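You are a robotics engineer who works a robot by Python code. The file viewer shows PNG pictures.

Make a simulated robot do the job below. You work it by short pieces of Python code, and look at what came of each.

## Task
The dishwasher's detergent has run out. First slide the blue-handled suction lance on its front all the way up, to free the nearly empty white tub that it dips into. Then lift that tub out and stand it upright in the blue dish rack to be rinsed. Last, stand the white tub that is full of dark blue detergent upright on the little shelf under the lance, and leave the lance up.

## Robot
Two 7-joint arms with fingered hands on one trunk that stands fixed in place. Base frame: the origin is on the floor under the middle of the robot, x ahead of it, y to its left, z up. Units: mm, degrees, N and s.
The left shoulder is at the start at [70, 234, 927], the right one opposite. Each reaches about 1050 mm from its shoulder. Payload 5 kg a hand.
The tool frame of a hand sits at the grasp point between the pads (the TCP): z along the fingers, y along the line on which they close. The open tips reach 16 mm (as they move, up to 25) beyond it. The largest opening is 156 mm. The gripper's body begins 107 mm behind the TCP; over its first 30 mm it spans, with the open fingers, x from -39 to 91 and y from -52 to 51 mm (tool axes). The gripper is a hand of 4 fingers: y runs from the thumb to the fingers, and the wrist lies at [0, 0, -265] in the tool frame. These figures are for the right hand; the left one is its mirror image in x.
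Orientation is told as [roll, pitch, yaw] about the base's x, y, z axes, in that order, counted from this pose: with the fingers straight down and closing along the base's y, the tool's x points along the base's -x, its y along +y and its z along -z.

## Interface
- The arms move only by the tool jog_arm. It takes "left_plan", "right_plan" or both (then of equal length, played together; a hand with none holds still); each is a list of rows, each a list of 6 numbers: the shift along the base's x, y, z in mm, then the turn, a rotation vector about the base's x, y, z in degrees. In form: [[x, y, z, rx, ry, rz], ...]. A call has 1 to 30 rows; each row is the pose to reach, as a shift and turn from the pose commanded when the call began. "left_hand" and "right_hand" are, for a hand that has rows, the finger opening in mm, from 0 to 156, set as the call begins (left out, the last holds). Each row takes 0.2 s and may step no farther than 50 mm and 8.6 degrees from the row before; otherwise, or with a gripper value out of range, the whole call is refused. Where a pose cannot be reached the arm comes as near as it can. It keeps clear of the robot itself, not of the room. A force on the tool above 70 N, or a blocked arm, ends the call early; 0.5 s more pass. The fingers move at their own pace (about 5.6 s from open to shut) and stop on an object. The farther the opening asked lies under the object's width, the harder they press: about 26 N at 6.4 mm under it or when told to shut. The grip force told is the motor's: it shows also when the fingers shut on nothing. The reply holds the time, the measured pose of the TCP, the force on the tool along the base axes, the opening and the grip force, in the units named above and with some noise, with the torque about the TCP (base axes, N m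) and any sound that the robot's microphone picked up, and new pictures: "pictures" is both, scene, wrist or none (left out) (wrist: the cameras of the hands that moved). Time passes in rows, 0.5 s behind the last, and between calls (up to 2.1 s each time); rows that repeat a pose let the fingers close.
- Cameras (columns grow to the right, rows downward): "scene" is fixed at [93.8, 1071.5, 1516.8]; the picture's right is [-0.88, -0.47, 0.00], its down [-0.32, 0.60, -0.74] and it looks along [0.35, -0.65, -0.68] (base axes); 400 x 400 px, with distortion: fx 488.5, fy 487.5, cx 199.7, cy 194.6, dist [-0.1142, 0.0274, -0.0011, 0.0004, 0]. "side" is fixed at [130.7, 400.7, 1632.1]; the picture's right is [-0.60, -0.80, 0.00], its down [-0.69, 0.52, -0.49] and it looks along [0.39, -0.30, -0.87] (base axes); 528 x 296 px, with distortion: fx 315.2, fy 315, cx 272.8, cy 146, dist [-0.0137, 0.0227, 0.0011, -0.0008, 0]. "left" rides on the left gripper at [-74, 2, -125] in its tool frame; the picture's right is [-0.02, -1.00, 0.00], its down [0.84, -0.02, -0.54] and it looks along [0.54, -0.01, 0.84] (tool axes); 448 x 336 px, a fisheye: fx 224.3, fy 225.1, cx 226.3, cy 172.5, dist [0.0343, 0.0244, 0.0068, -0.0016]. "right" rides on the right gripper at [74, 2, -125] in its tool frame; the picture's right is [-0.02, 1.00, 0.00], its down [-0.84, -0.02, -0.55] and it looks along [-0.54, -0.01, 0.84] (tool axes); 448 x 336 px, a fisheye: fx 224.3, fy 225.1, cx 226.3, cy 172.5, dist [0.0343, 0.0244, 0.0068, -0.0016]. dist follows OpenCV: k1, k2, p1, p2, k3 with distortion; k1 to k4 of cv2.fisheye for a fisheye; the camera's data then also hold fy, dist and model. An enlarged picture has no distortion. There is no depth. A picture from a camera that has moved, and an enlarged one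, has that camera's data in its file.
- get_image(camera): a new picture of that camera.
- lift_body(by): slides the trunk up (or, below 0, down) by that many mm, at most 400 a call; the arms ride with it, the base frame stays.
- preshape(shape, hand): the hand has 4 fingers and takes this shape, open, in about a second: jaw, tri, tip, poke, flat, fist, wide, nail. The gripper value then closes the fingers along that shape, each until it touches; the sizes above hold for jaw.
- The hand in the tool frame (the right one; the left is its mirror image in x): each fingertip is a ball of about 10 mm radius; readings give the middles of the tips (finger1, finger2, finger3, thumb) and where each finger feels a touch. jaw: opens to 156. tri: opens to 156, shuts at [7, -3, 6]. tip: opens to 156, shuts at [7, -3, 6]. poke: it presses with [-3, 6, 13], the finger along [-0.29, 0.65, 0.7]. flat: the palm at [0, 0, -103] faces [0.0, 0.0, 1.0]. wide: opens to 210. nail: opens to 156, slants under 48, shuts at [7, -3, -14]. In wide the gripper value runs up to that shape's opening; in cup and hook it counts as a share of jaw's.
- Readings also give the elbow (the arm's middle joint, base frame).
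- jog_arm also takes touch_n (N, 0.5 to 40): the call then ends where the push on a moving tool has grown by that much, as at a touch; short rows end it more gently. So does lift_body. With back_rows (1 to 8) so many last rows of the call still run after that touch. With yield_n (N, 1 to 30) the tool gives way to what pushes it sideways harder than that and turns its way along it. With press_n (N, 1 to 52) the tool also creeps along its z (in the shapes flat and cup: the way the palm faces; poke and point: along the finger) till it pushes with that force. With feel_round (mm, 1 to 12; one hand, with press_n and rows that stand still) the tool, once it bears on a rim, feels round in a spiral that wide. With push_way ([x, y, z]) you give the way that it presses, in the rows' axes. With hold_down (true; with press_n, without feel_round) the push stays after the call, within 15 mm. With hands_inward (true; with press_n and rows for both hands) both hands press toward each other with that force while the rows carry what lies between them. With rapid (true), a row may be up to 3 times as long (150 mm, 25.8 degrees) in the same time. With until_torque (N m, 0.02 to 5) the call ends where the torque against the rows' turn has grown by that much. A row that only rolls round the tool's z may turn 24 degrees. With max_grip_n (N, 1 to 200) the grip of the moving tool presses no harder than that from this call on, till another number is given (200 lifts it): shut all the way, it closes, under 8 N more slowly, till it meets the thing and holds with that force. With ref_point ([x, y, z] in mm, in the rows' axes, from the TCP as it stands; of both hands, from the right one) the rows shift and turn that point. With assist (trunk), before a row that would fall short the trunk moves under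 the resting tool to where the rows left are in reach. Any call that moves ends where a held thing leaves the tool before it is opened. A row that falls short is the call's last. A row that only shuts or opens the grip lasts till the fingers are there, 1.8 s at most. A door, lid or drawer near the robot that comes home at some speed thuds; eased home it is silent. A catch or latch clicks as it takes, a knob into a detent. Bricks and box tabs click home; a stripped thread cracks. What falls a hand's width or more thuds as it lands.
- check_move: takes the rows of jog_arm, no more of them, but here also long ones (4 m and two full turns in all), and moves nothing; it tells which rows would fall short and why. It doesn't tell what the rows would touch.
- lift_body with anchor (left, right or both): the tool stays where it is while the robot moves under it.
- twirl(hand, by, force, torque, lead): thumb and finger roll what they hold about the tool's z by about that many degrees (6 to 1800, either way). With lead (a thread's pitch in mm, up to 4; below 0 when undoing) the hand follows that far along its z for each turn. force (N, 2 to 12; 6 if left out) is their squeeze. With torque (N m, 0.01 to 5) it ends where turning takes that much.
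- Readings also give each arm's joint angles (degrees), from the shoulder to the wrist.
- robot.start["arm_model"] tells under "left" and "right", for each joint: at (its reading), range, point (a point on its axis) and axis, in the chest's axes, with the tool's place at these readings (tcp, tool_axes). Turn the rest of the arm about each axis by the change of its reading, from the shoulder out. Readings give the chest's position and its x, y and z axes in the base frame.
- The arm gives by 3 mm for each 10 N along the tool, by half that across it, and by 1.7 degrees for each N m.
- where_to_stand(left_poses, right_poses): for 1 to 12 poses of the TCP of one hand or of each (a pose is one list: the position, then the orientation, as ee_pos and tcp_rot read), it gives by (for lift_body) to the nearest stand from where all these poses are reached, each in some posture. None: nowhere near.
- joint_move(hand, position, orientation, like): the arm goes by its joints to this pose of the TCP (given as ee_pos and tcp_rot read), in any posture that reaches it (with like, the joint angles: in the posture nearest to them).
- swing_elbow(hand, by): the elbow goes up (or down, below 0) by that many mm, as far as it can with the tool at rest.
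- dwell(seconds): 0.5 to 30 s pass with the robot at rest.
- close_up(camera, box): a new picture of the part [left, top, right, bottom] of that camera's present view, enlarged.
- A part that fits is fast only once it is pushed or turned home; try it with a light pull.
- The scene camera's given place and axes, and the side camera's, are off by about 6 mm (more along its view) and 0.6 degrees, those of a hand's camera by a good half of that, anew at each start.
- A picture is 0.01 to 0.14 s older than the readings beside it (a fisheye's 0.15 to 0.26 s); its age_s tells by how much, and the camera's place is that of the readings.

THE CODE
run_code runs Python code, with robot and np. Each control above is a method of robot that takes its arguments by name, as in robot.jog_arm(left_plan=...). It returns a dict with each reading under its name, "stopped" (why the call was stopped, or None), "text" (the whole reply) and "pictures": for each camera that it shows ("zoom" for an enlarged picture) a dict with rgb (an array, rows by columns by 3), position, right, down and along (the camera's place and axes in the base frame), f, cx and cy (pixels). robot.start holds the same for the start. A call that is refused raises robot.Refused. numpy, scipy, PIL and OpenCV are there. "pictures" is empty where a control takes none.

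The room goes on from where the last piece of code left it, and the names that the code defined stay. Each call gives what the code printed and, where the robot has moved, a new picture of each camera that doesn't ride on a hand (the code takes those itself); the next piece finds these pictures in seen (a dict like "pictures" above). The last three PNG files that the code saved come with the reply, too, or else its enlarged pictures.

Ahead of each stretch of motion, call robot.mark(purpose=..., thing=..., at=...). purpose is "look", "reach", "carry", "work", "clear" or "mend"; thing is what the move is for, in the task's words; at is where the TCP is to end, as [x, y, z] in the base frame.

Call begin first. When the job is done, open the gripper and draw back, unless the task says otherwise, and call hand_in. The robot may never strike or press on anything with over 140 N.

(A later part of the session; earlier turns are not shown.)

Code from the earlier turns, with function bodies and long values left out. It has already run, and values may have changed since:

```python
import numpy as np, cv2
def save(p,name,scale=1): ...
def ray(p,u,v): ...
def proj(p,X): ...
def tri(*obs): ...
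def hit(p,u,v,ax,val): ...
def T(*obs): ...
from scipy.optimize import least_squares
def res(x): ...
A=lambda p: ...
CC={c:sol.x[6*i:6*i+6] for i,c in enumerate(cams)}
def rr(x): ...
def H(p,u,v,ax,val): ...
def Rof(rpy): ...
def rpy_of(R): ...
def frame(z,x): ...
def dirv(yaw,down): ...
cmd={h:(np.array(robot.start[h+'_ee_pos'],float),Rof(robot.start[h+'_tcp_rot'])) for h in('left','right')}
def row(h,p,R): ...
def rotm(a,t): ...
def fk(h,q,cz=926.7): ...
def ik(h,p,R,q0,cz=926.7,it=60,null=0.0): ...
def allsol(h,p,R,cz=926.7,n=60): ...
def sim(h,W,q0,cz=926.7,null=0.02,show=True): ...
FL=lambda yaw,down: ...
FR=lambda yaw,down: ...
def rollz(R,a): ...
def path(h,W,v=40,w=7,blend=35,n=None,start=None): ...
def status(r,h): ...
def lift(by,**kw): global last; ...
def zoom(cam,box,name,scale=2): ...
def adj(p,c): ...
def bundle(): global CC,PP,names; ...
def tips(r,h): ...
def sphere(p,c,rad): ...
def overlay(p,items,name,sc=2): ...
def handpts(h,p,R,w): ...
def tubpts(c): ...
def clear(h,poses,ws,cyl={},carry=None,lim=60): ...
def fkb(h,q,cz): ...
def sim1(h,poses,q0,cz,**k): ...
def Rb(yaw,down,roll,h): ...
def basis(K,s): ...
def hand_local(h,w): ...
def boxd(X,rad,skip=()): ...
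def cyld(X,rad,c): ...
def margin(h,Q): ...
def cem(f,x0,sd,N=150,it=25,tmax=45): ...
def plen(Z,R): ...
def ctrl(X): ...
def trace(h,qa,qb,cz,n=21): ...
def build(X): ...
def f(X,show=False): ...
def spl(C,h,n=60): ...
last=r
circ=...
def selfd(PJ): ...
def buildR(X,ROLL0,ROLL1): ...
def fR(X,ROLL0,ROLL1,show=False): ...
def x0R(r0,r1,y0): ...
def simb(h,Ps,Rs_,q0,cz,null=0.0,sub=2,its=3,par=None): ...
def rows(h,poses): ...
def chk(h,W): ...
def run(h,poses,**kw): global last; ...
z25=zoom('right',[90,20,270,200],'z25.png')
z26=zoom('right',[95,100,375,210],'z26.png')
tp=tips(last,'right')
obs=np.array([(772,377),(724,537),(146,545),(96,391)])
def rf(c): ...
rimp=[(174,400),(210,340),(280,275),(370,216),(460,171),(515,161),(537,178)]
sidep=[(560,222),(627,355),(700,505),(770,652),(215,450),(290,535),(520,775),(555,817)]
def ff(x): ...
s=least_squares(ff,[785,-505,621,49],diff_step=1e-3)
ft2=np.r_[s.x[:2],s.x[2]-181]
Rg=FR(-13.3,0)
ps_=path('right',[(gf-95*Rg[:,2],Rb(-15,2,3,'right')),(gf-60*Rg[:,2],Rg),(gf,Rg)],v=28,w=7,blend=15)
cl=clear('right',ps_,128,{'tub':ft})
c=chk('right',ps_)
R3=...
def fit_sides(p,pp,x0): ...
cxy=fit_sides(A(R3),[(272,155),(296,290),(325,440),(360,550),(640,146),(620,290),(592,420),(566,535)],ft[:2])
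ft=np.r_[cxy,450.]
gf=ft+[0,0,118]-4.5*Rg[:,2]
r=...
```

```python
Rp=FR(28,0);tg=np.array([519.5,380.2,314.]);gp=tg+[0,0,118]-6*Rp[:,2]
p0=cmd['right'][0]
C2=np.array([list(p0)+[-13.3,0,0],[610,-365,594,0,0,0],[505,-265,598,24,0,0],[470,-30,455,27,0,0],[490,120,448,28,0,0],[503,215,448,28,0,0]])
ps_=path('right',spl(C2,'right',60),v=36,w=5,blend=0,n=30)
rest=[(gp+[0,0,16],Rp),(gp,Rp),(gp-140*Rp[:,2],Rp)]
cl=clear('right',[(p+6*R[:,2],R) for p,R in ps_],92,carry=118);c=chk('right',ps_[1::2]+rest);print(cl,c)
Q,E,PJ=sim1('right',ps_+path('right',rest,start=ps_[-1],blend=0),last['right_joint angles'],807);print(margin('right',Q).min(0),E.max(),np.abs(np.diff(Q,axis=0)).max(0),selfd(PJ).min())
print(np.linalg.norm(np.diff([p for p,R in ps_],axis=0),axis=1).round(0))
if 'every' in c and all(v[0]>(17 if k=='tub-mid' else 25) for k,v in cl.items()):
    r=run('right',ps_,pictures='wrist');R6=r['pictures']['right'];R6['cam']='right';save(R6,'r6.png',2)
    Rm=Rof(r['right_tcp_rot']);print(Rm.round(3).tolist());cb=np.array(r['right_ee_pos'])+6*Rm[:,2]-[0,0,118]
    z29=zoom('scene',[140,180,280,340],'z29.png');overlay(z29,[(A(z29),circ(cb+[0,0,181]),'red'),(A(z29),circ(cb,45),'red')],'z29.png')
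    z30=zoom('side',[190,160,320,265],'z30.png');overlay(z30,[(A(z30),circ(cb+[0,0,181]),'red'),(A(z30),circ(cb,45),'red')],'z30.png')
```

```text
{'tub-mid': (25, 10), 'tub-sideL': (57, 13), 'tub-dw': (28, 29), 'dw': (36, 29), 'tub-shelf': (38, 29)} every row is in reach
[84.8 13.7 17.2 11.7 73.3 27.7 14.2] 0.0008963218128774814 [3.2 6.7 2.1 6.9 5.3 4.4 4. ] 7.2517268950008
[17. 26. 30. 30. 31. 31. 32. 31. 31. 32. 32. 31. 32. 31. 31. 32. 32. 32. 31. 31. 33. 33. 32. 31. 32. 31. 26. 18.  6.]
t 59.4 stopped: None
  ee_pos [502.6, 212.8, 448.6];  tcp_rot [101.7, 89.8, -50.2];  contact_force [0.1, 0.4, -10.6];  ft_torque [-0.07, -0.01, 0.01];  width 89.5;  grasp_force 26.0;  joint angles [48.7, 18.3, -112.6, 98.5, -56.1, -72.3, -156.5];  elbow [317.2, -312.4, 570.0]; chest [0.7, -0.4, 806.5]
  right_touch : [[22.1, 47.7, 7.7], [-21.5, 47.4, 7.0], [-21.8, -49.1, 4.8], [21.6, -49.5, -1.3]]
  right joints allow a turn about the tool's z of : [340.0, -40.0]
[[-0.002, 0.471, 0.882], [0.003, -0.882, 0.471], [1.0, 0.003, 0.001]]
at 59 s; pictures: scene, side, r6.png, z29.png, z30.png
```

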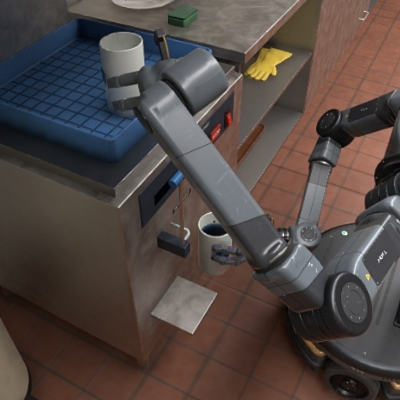

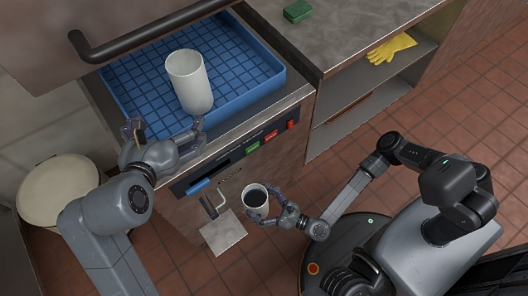

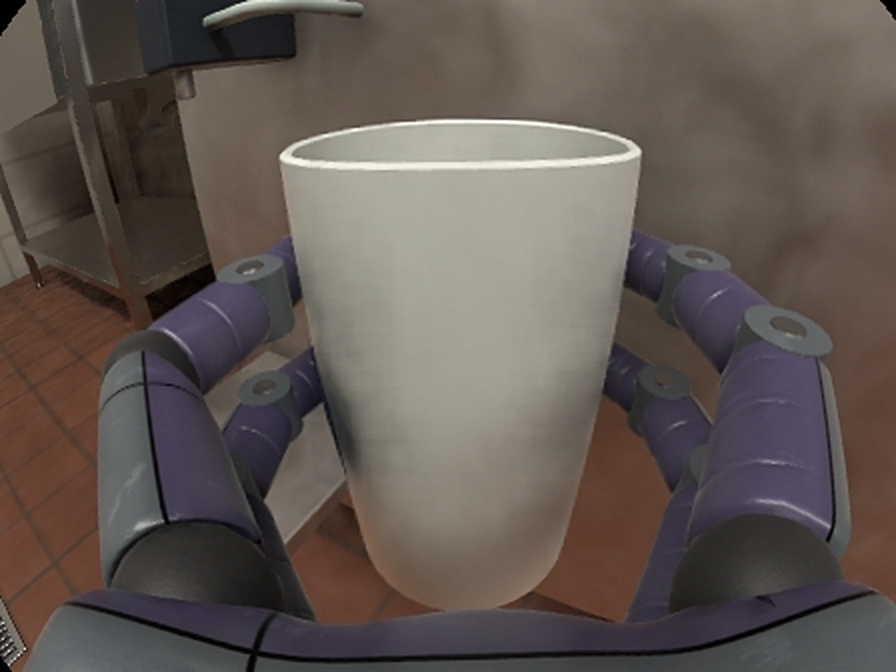

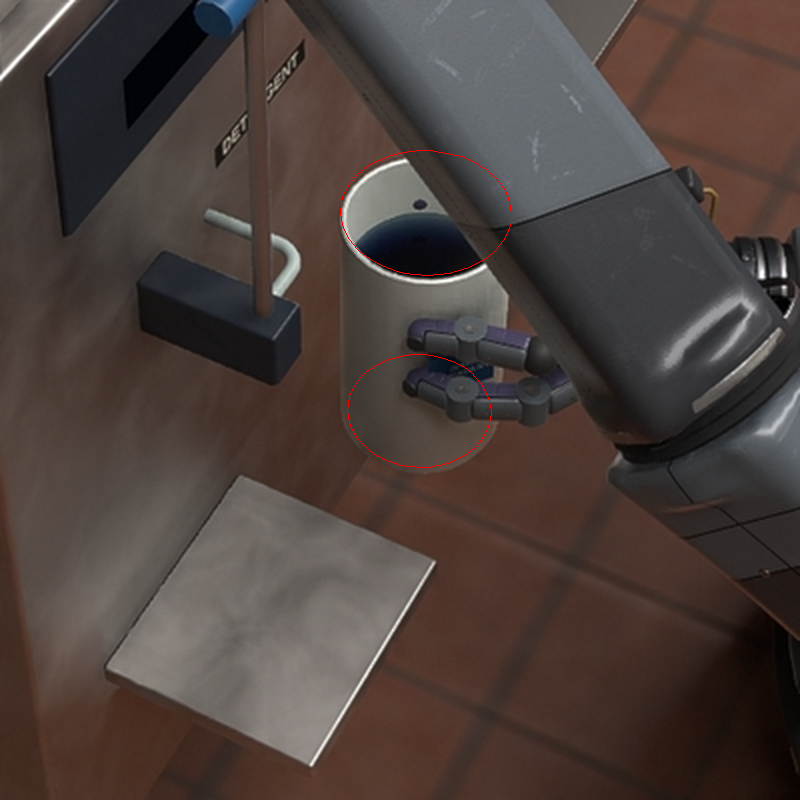

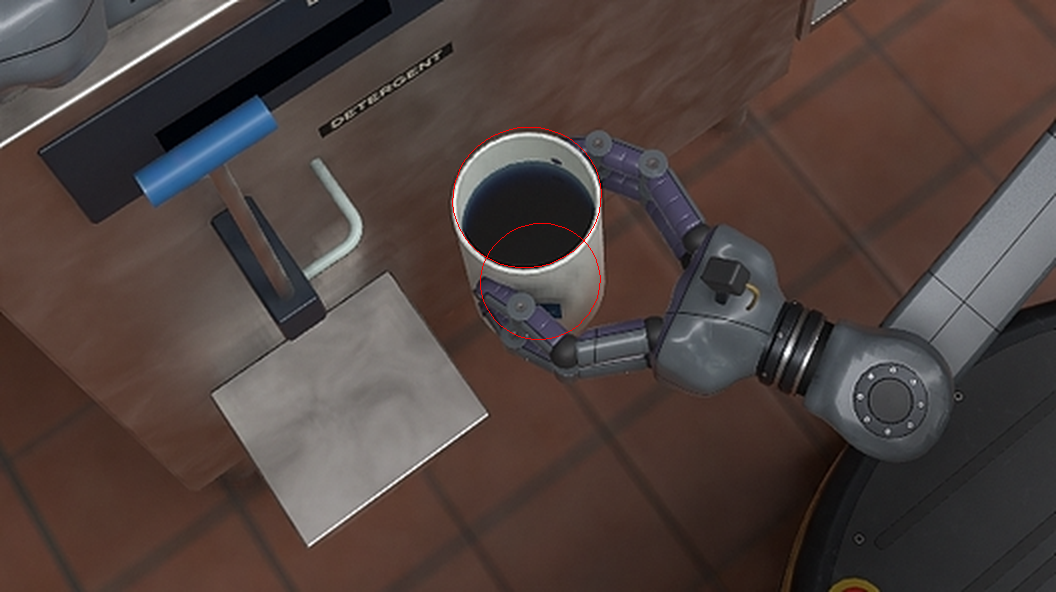

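```python
pa=np.r_[gp[:2],449.]
ps_=path('right',[([511,290,451],Rp),(pa,Rp),(np.r_[gp[:2],443.],Rp)],v=26,blend=6)
c=chk('right',ps_);print(len(ps_),c,clear('right',[(p+6*R[:,2],R) for p,R in ps_],92,carry=122))
if 'every' in c:
    robot.mark(purpose='carry',thing='white tub full of dark blue detergent, to the little shelf under the lance',at=[float(gp[0]),float(gp[1]),436.])
    r=run('right',ps_)
    if not r['stopped'] and r['right_contact_force'][2]<-8:
        p0=cmd['right'][0].copy()
        r=run('right',[(p0-[0,0,1.5*(i+1)],Rp) for i in range(12)],touch_n=9,pictures='wrist')
    Rm=Rof(r['right_tcp_rot']);print(Rm.round(3).tolist())
    z31=zoom('scene',[140,210,250,340],'z31.png');overlay(z31,[(A(z31),circ(tg+[0,0,181]),'red'),(A(z31),circ(tg,45),'red')],'z31.png')
    z32=zoom('side',[180,180,290,270],'z32.png');overlay(z32,[(A(z32),circ(tg+[0,0,181]),'red'),(A(z32),circ(tg,45),'red')],'z32.png')
```

```text
10 every row is in reach {'dw': (25, 9), 'tub-dw': (16, 9), 'tub-shelf': (7, 9), 'tub-hose': (50, 4), 'tub-bracket': (39, 5), 'tub-rod': (15, 5), 'rod': (45, 5)}
t 61.9 stopped: None
  ee_pos [514.1, 378.3, 443.7];  tcp_rot [113.6, 89.8, -38.2];  contact_force [-0.4, -0.3, -10.4];  ft_torque [-0.03, 0.02, -0.07];  width 89.5;  grasp_force 26.3;  joint angles [45.0, -7.7, -109.7, 71.5, -50.2, -69.0, -157.2];  elbow [306.8, -153.8, 552.2]; chest [0.7, -0.1, 806.6]
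  right_touch : [[21.8, 48.0, 7.0], [-22.5, 46.8, 8.3], [-21.9, -48.6, 6.1], [22.2, -49.9, -0.8]]
  right joints allow a turn about the tool's z of : [210.0, -30.0]
t 64.2 stopped: stopped in row 9 (right hand): the force on the tool changed by as much as was asked; the commanded pose now lies on the row's line, as far along as the tool got
  ee_pos [512.8, 375.7, 435.7];  tcp_rot [99.3, 89.9, -52.6];  contact_force [1.4, 0.2, -5.1];  ft_torque [-0.03, 0.02, -0.02];  width 89.5;  grasp_force 26.0;  joint angles [44.5, -7.7, -110.1, 70.7, -50.8, -68.9, -156.2];  elbow [302.4, -154.5, 554.3]; chest [0.5, -0.3, 806.5]
  right_touch : [[22.5, 48.7, 7.3], [-22.3, 47.1, 7.5], [-22.1, -49.0, 4.9], [21.9, -49.7, -0.5]]
  right joints allow a turn about the tool's z of : [220.0, -30.0]
  stopped in row 9 (right hand) : the force on the tool changed by as much as was asked; the commanded pose now lies on the row's line, as far along as the tool got
[[-0.001, 0.471, 0.882], [0.001, -0.882, 0.471], [1.0, 0.002, 0.0]]
at 64 s; pictures: scene, side, z31.png, z32.png
```

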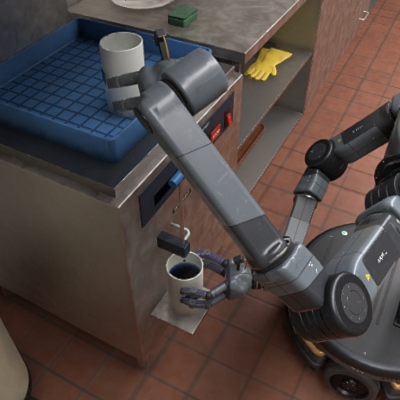

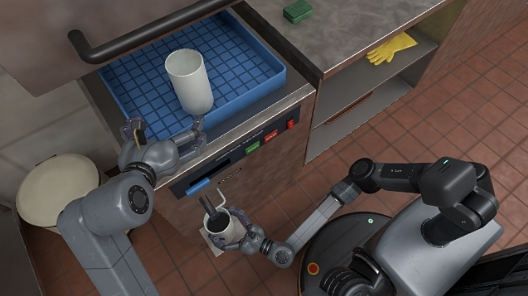

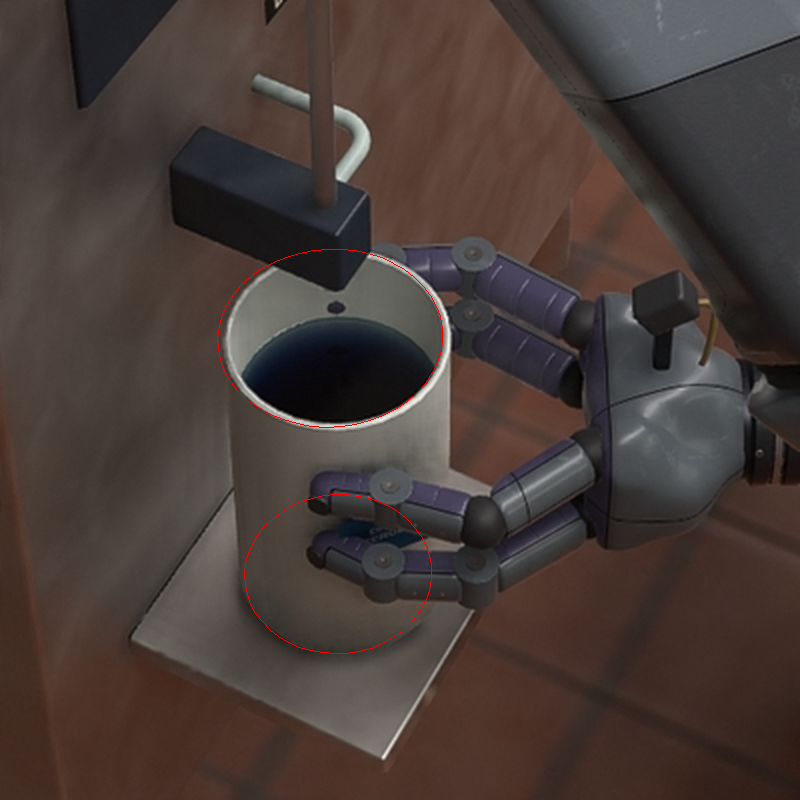

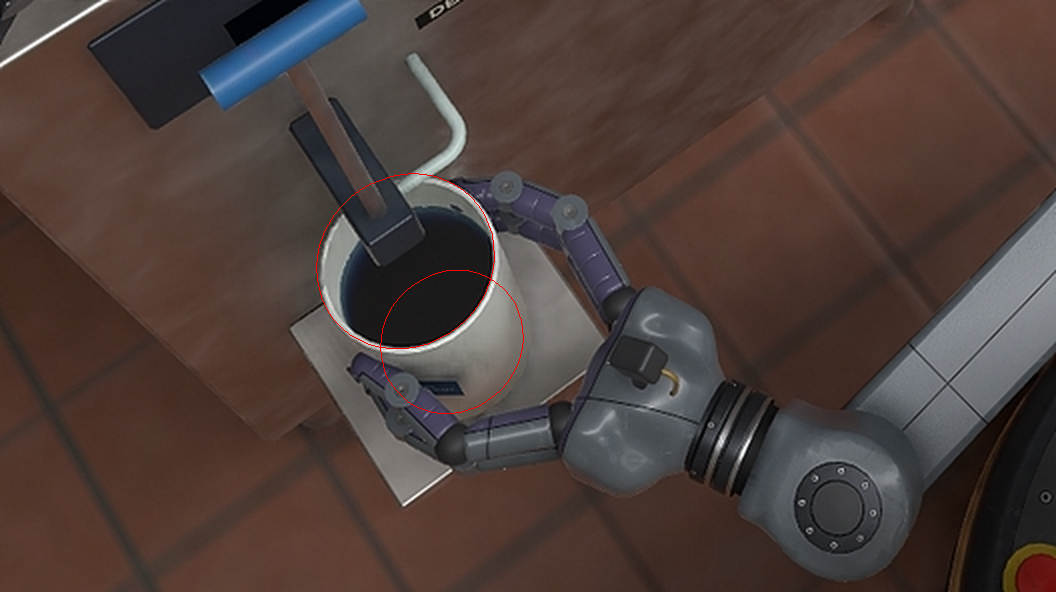

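```python
p0,Rr=cmd['right'];pe=p0-150*dirv(28,0)+[0,0,30]
ps_=[(p0,Rr)]*5+path('right',[(pe,Rr)],v=30)
cl=clear('right',ps_[5:],122,{'tub':tg+[-2.5,0,0]});c=chk('right',ps_);print(cl,c)
if 'every' in c and all(v[0]>8 for v in cl.values()):
    robot.mark(purpose='clear',thing='white tub full of dark blue detergent',at=[float(v) for v in pe])
    r=run('right',ps_,right_hand=122,pictures='wrist');R7=r['pictures']['right'];R7['cam']='right';save(R7,'r7.png',2)
z33=zoom('scene',[110,140,280,330],'z33.png')
z34=zoom('side',[120,20,440,280],'z34.png')
```

```text
{'dw': (29, 0), 'tub': (10, 0)} every row is in reach
t 68.7 stopped: None
  ee_pos [380.7, 305.3, 464.4];  tcp_rot [130.0, 89.7, -22.0];  contact_force [0.0, -0.2, -0.4];  ft_torque [-0.01, -0.03, -0.03];  width 120.4;  grasp_force 0.0;  joint angles [39.4, 2.3, -114.9, 94.2, -56.5, -83.1, -166.2];  elbow [283.5, -220.9, 522.8]; chest [0.2, -0.5, 806.6]
  right joints allow a turn about the tool's z of : [340.0, -30.0]
at 69 s; pictures: scene, side, r7.png, z33.png, z34.png
```

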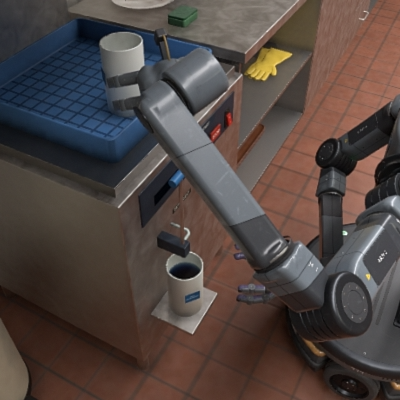

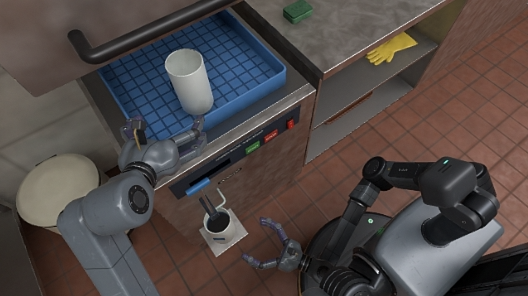

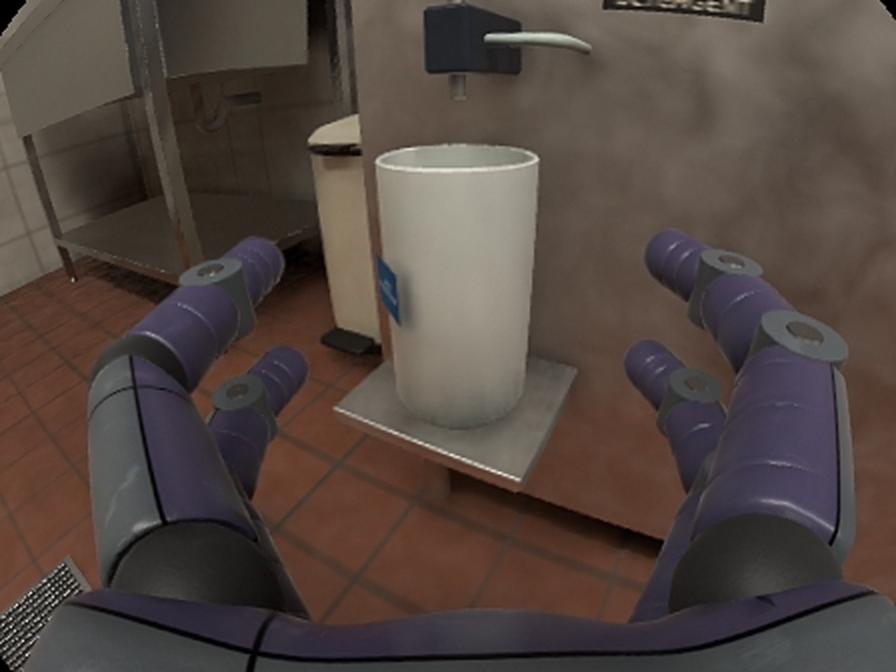

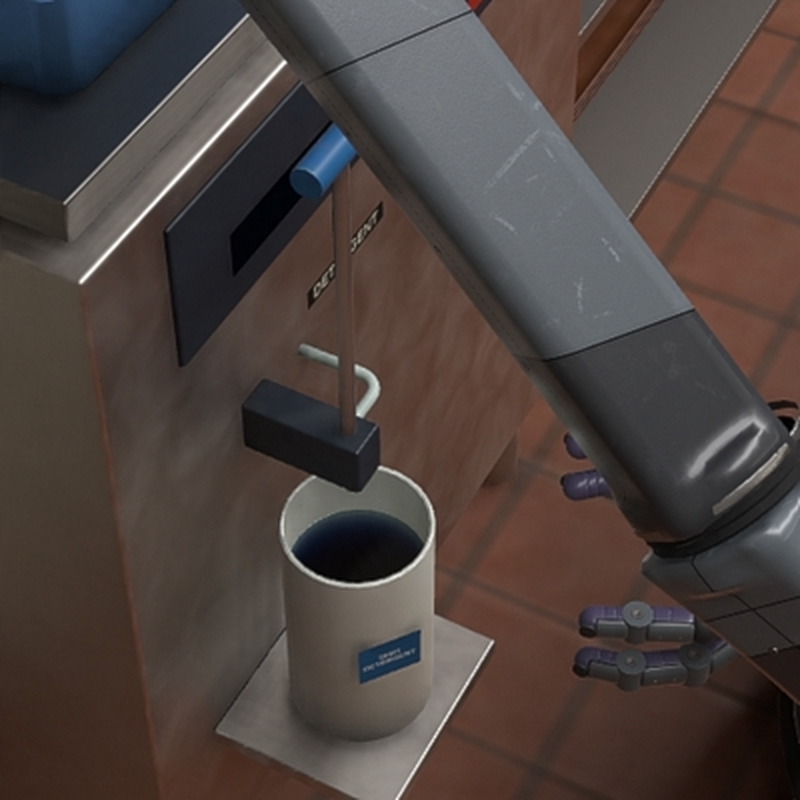

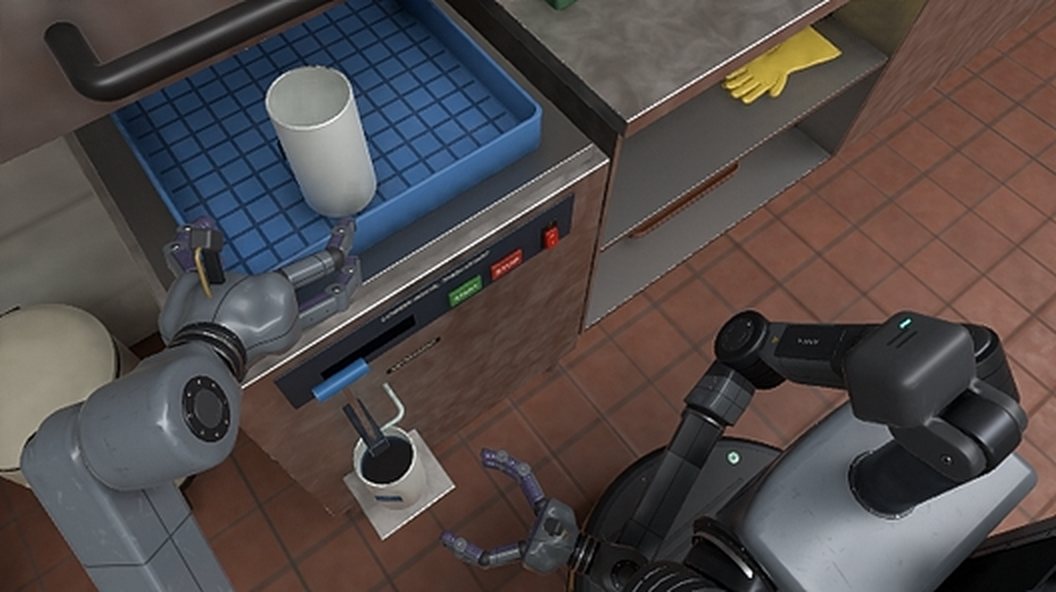

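Request:
hand_in()

```text
Handed in.
```

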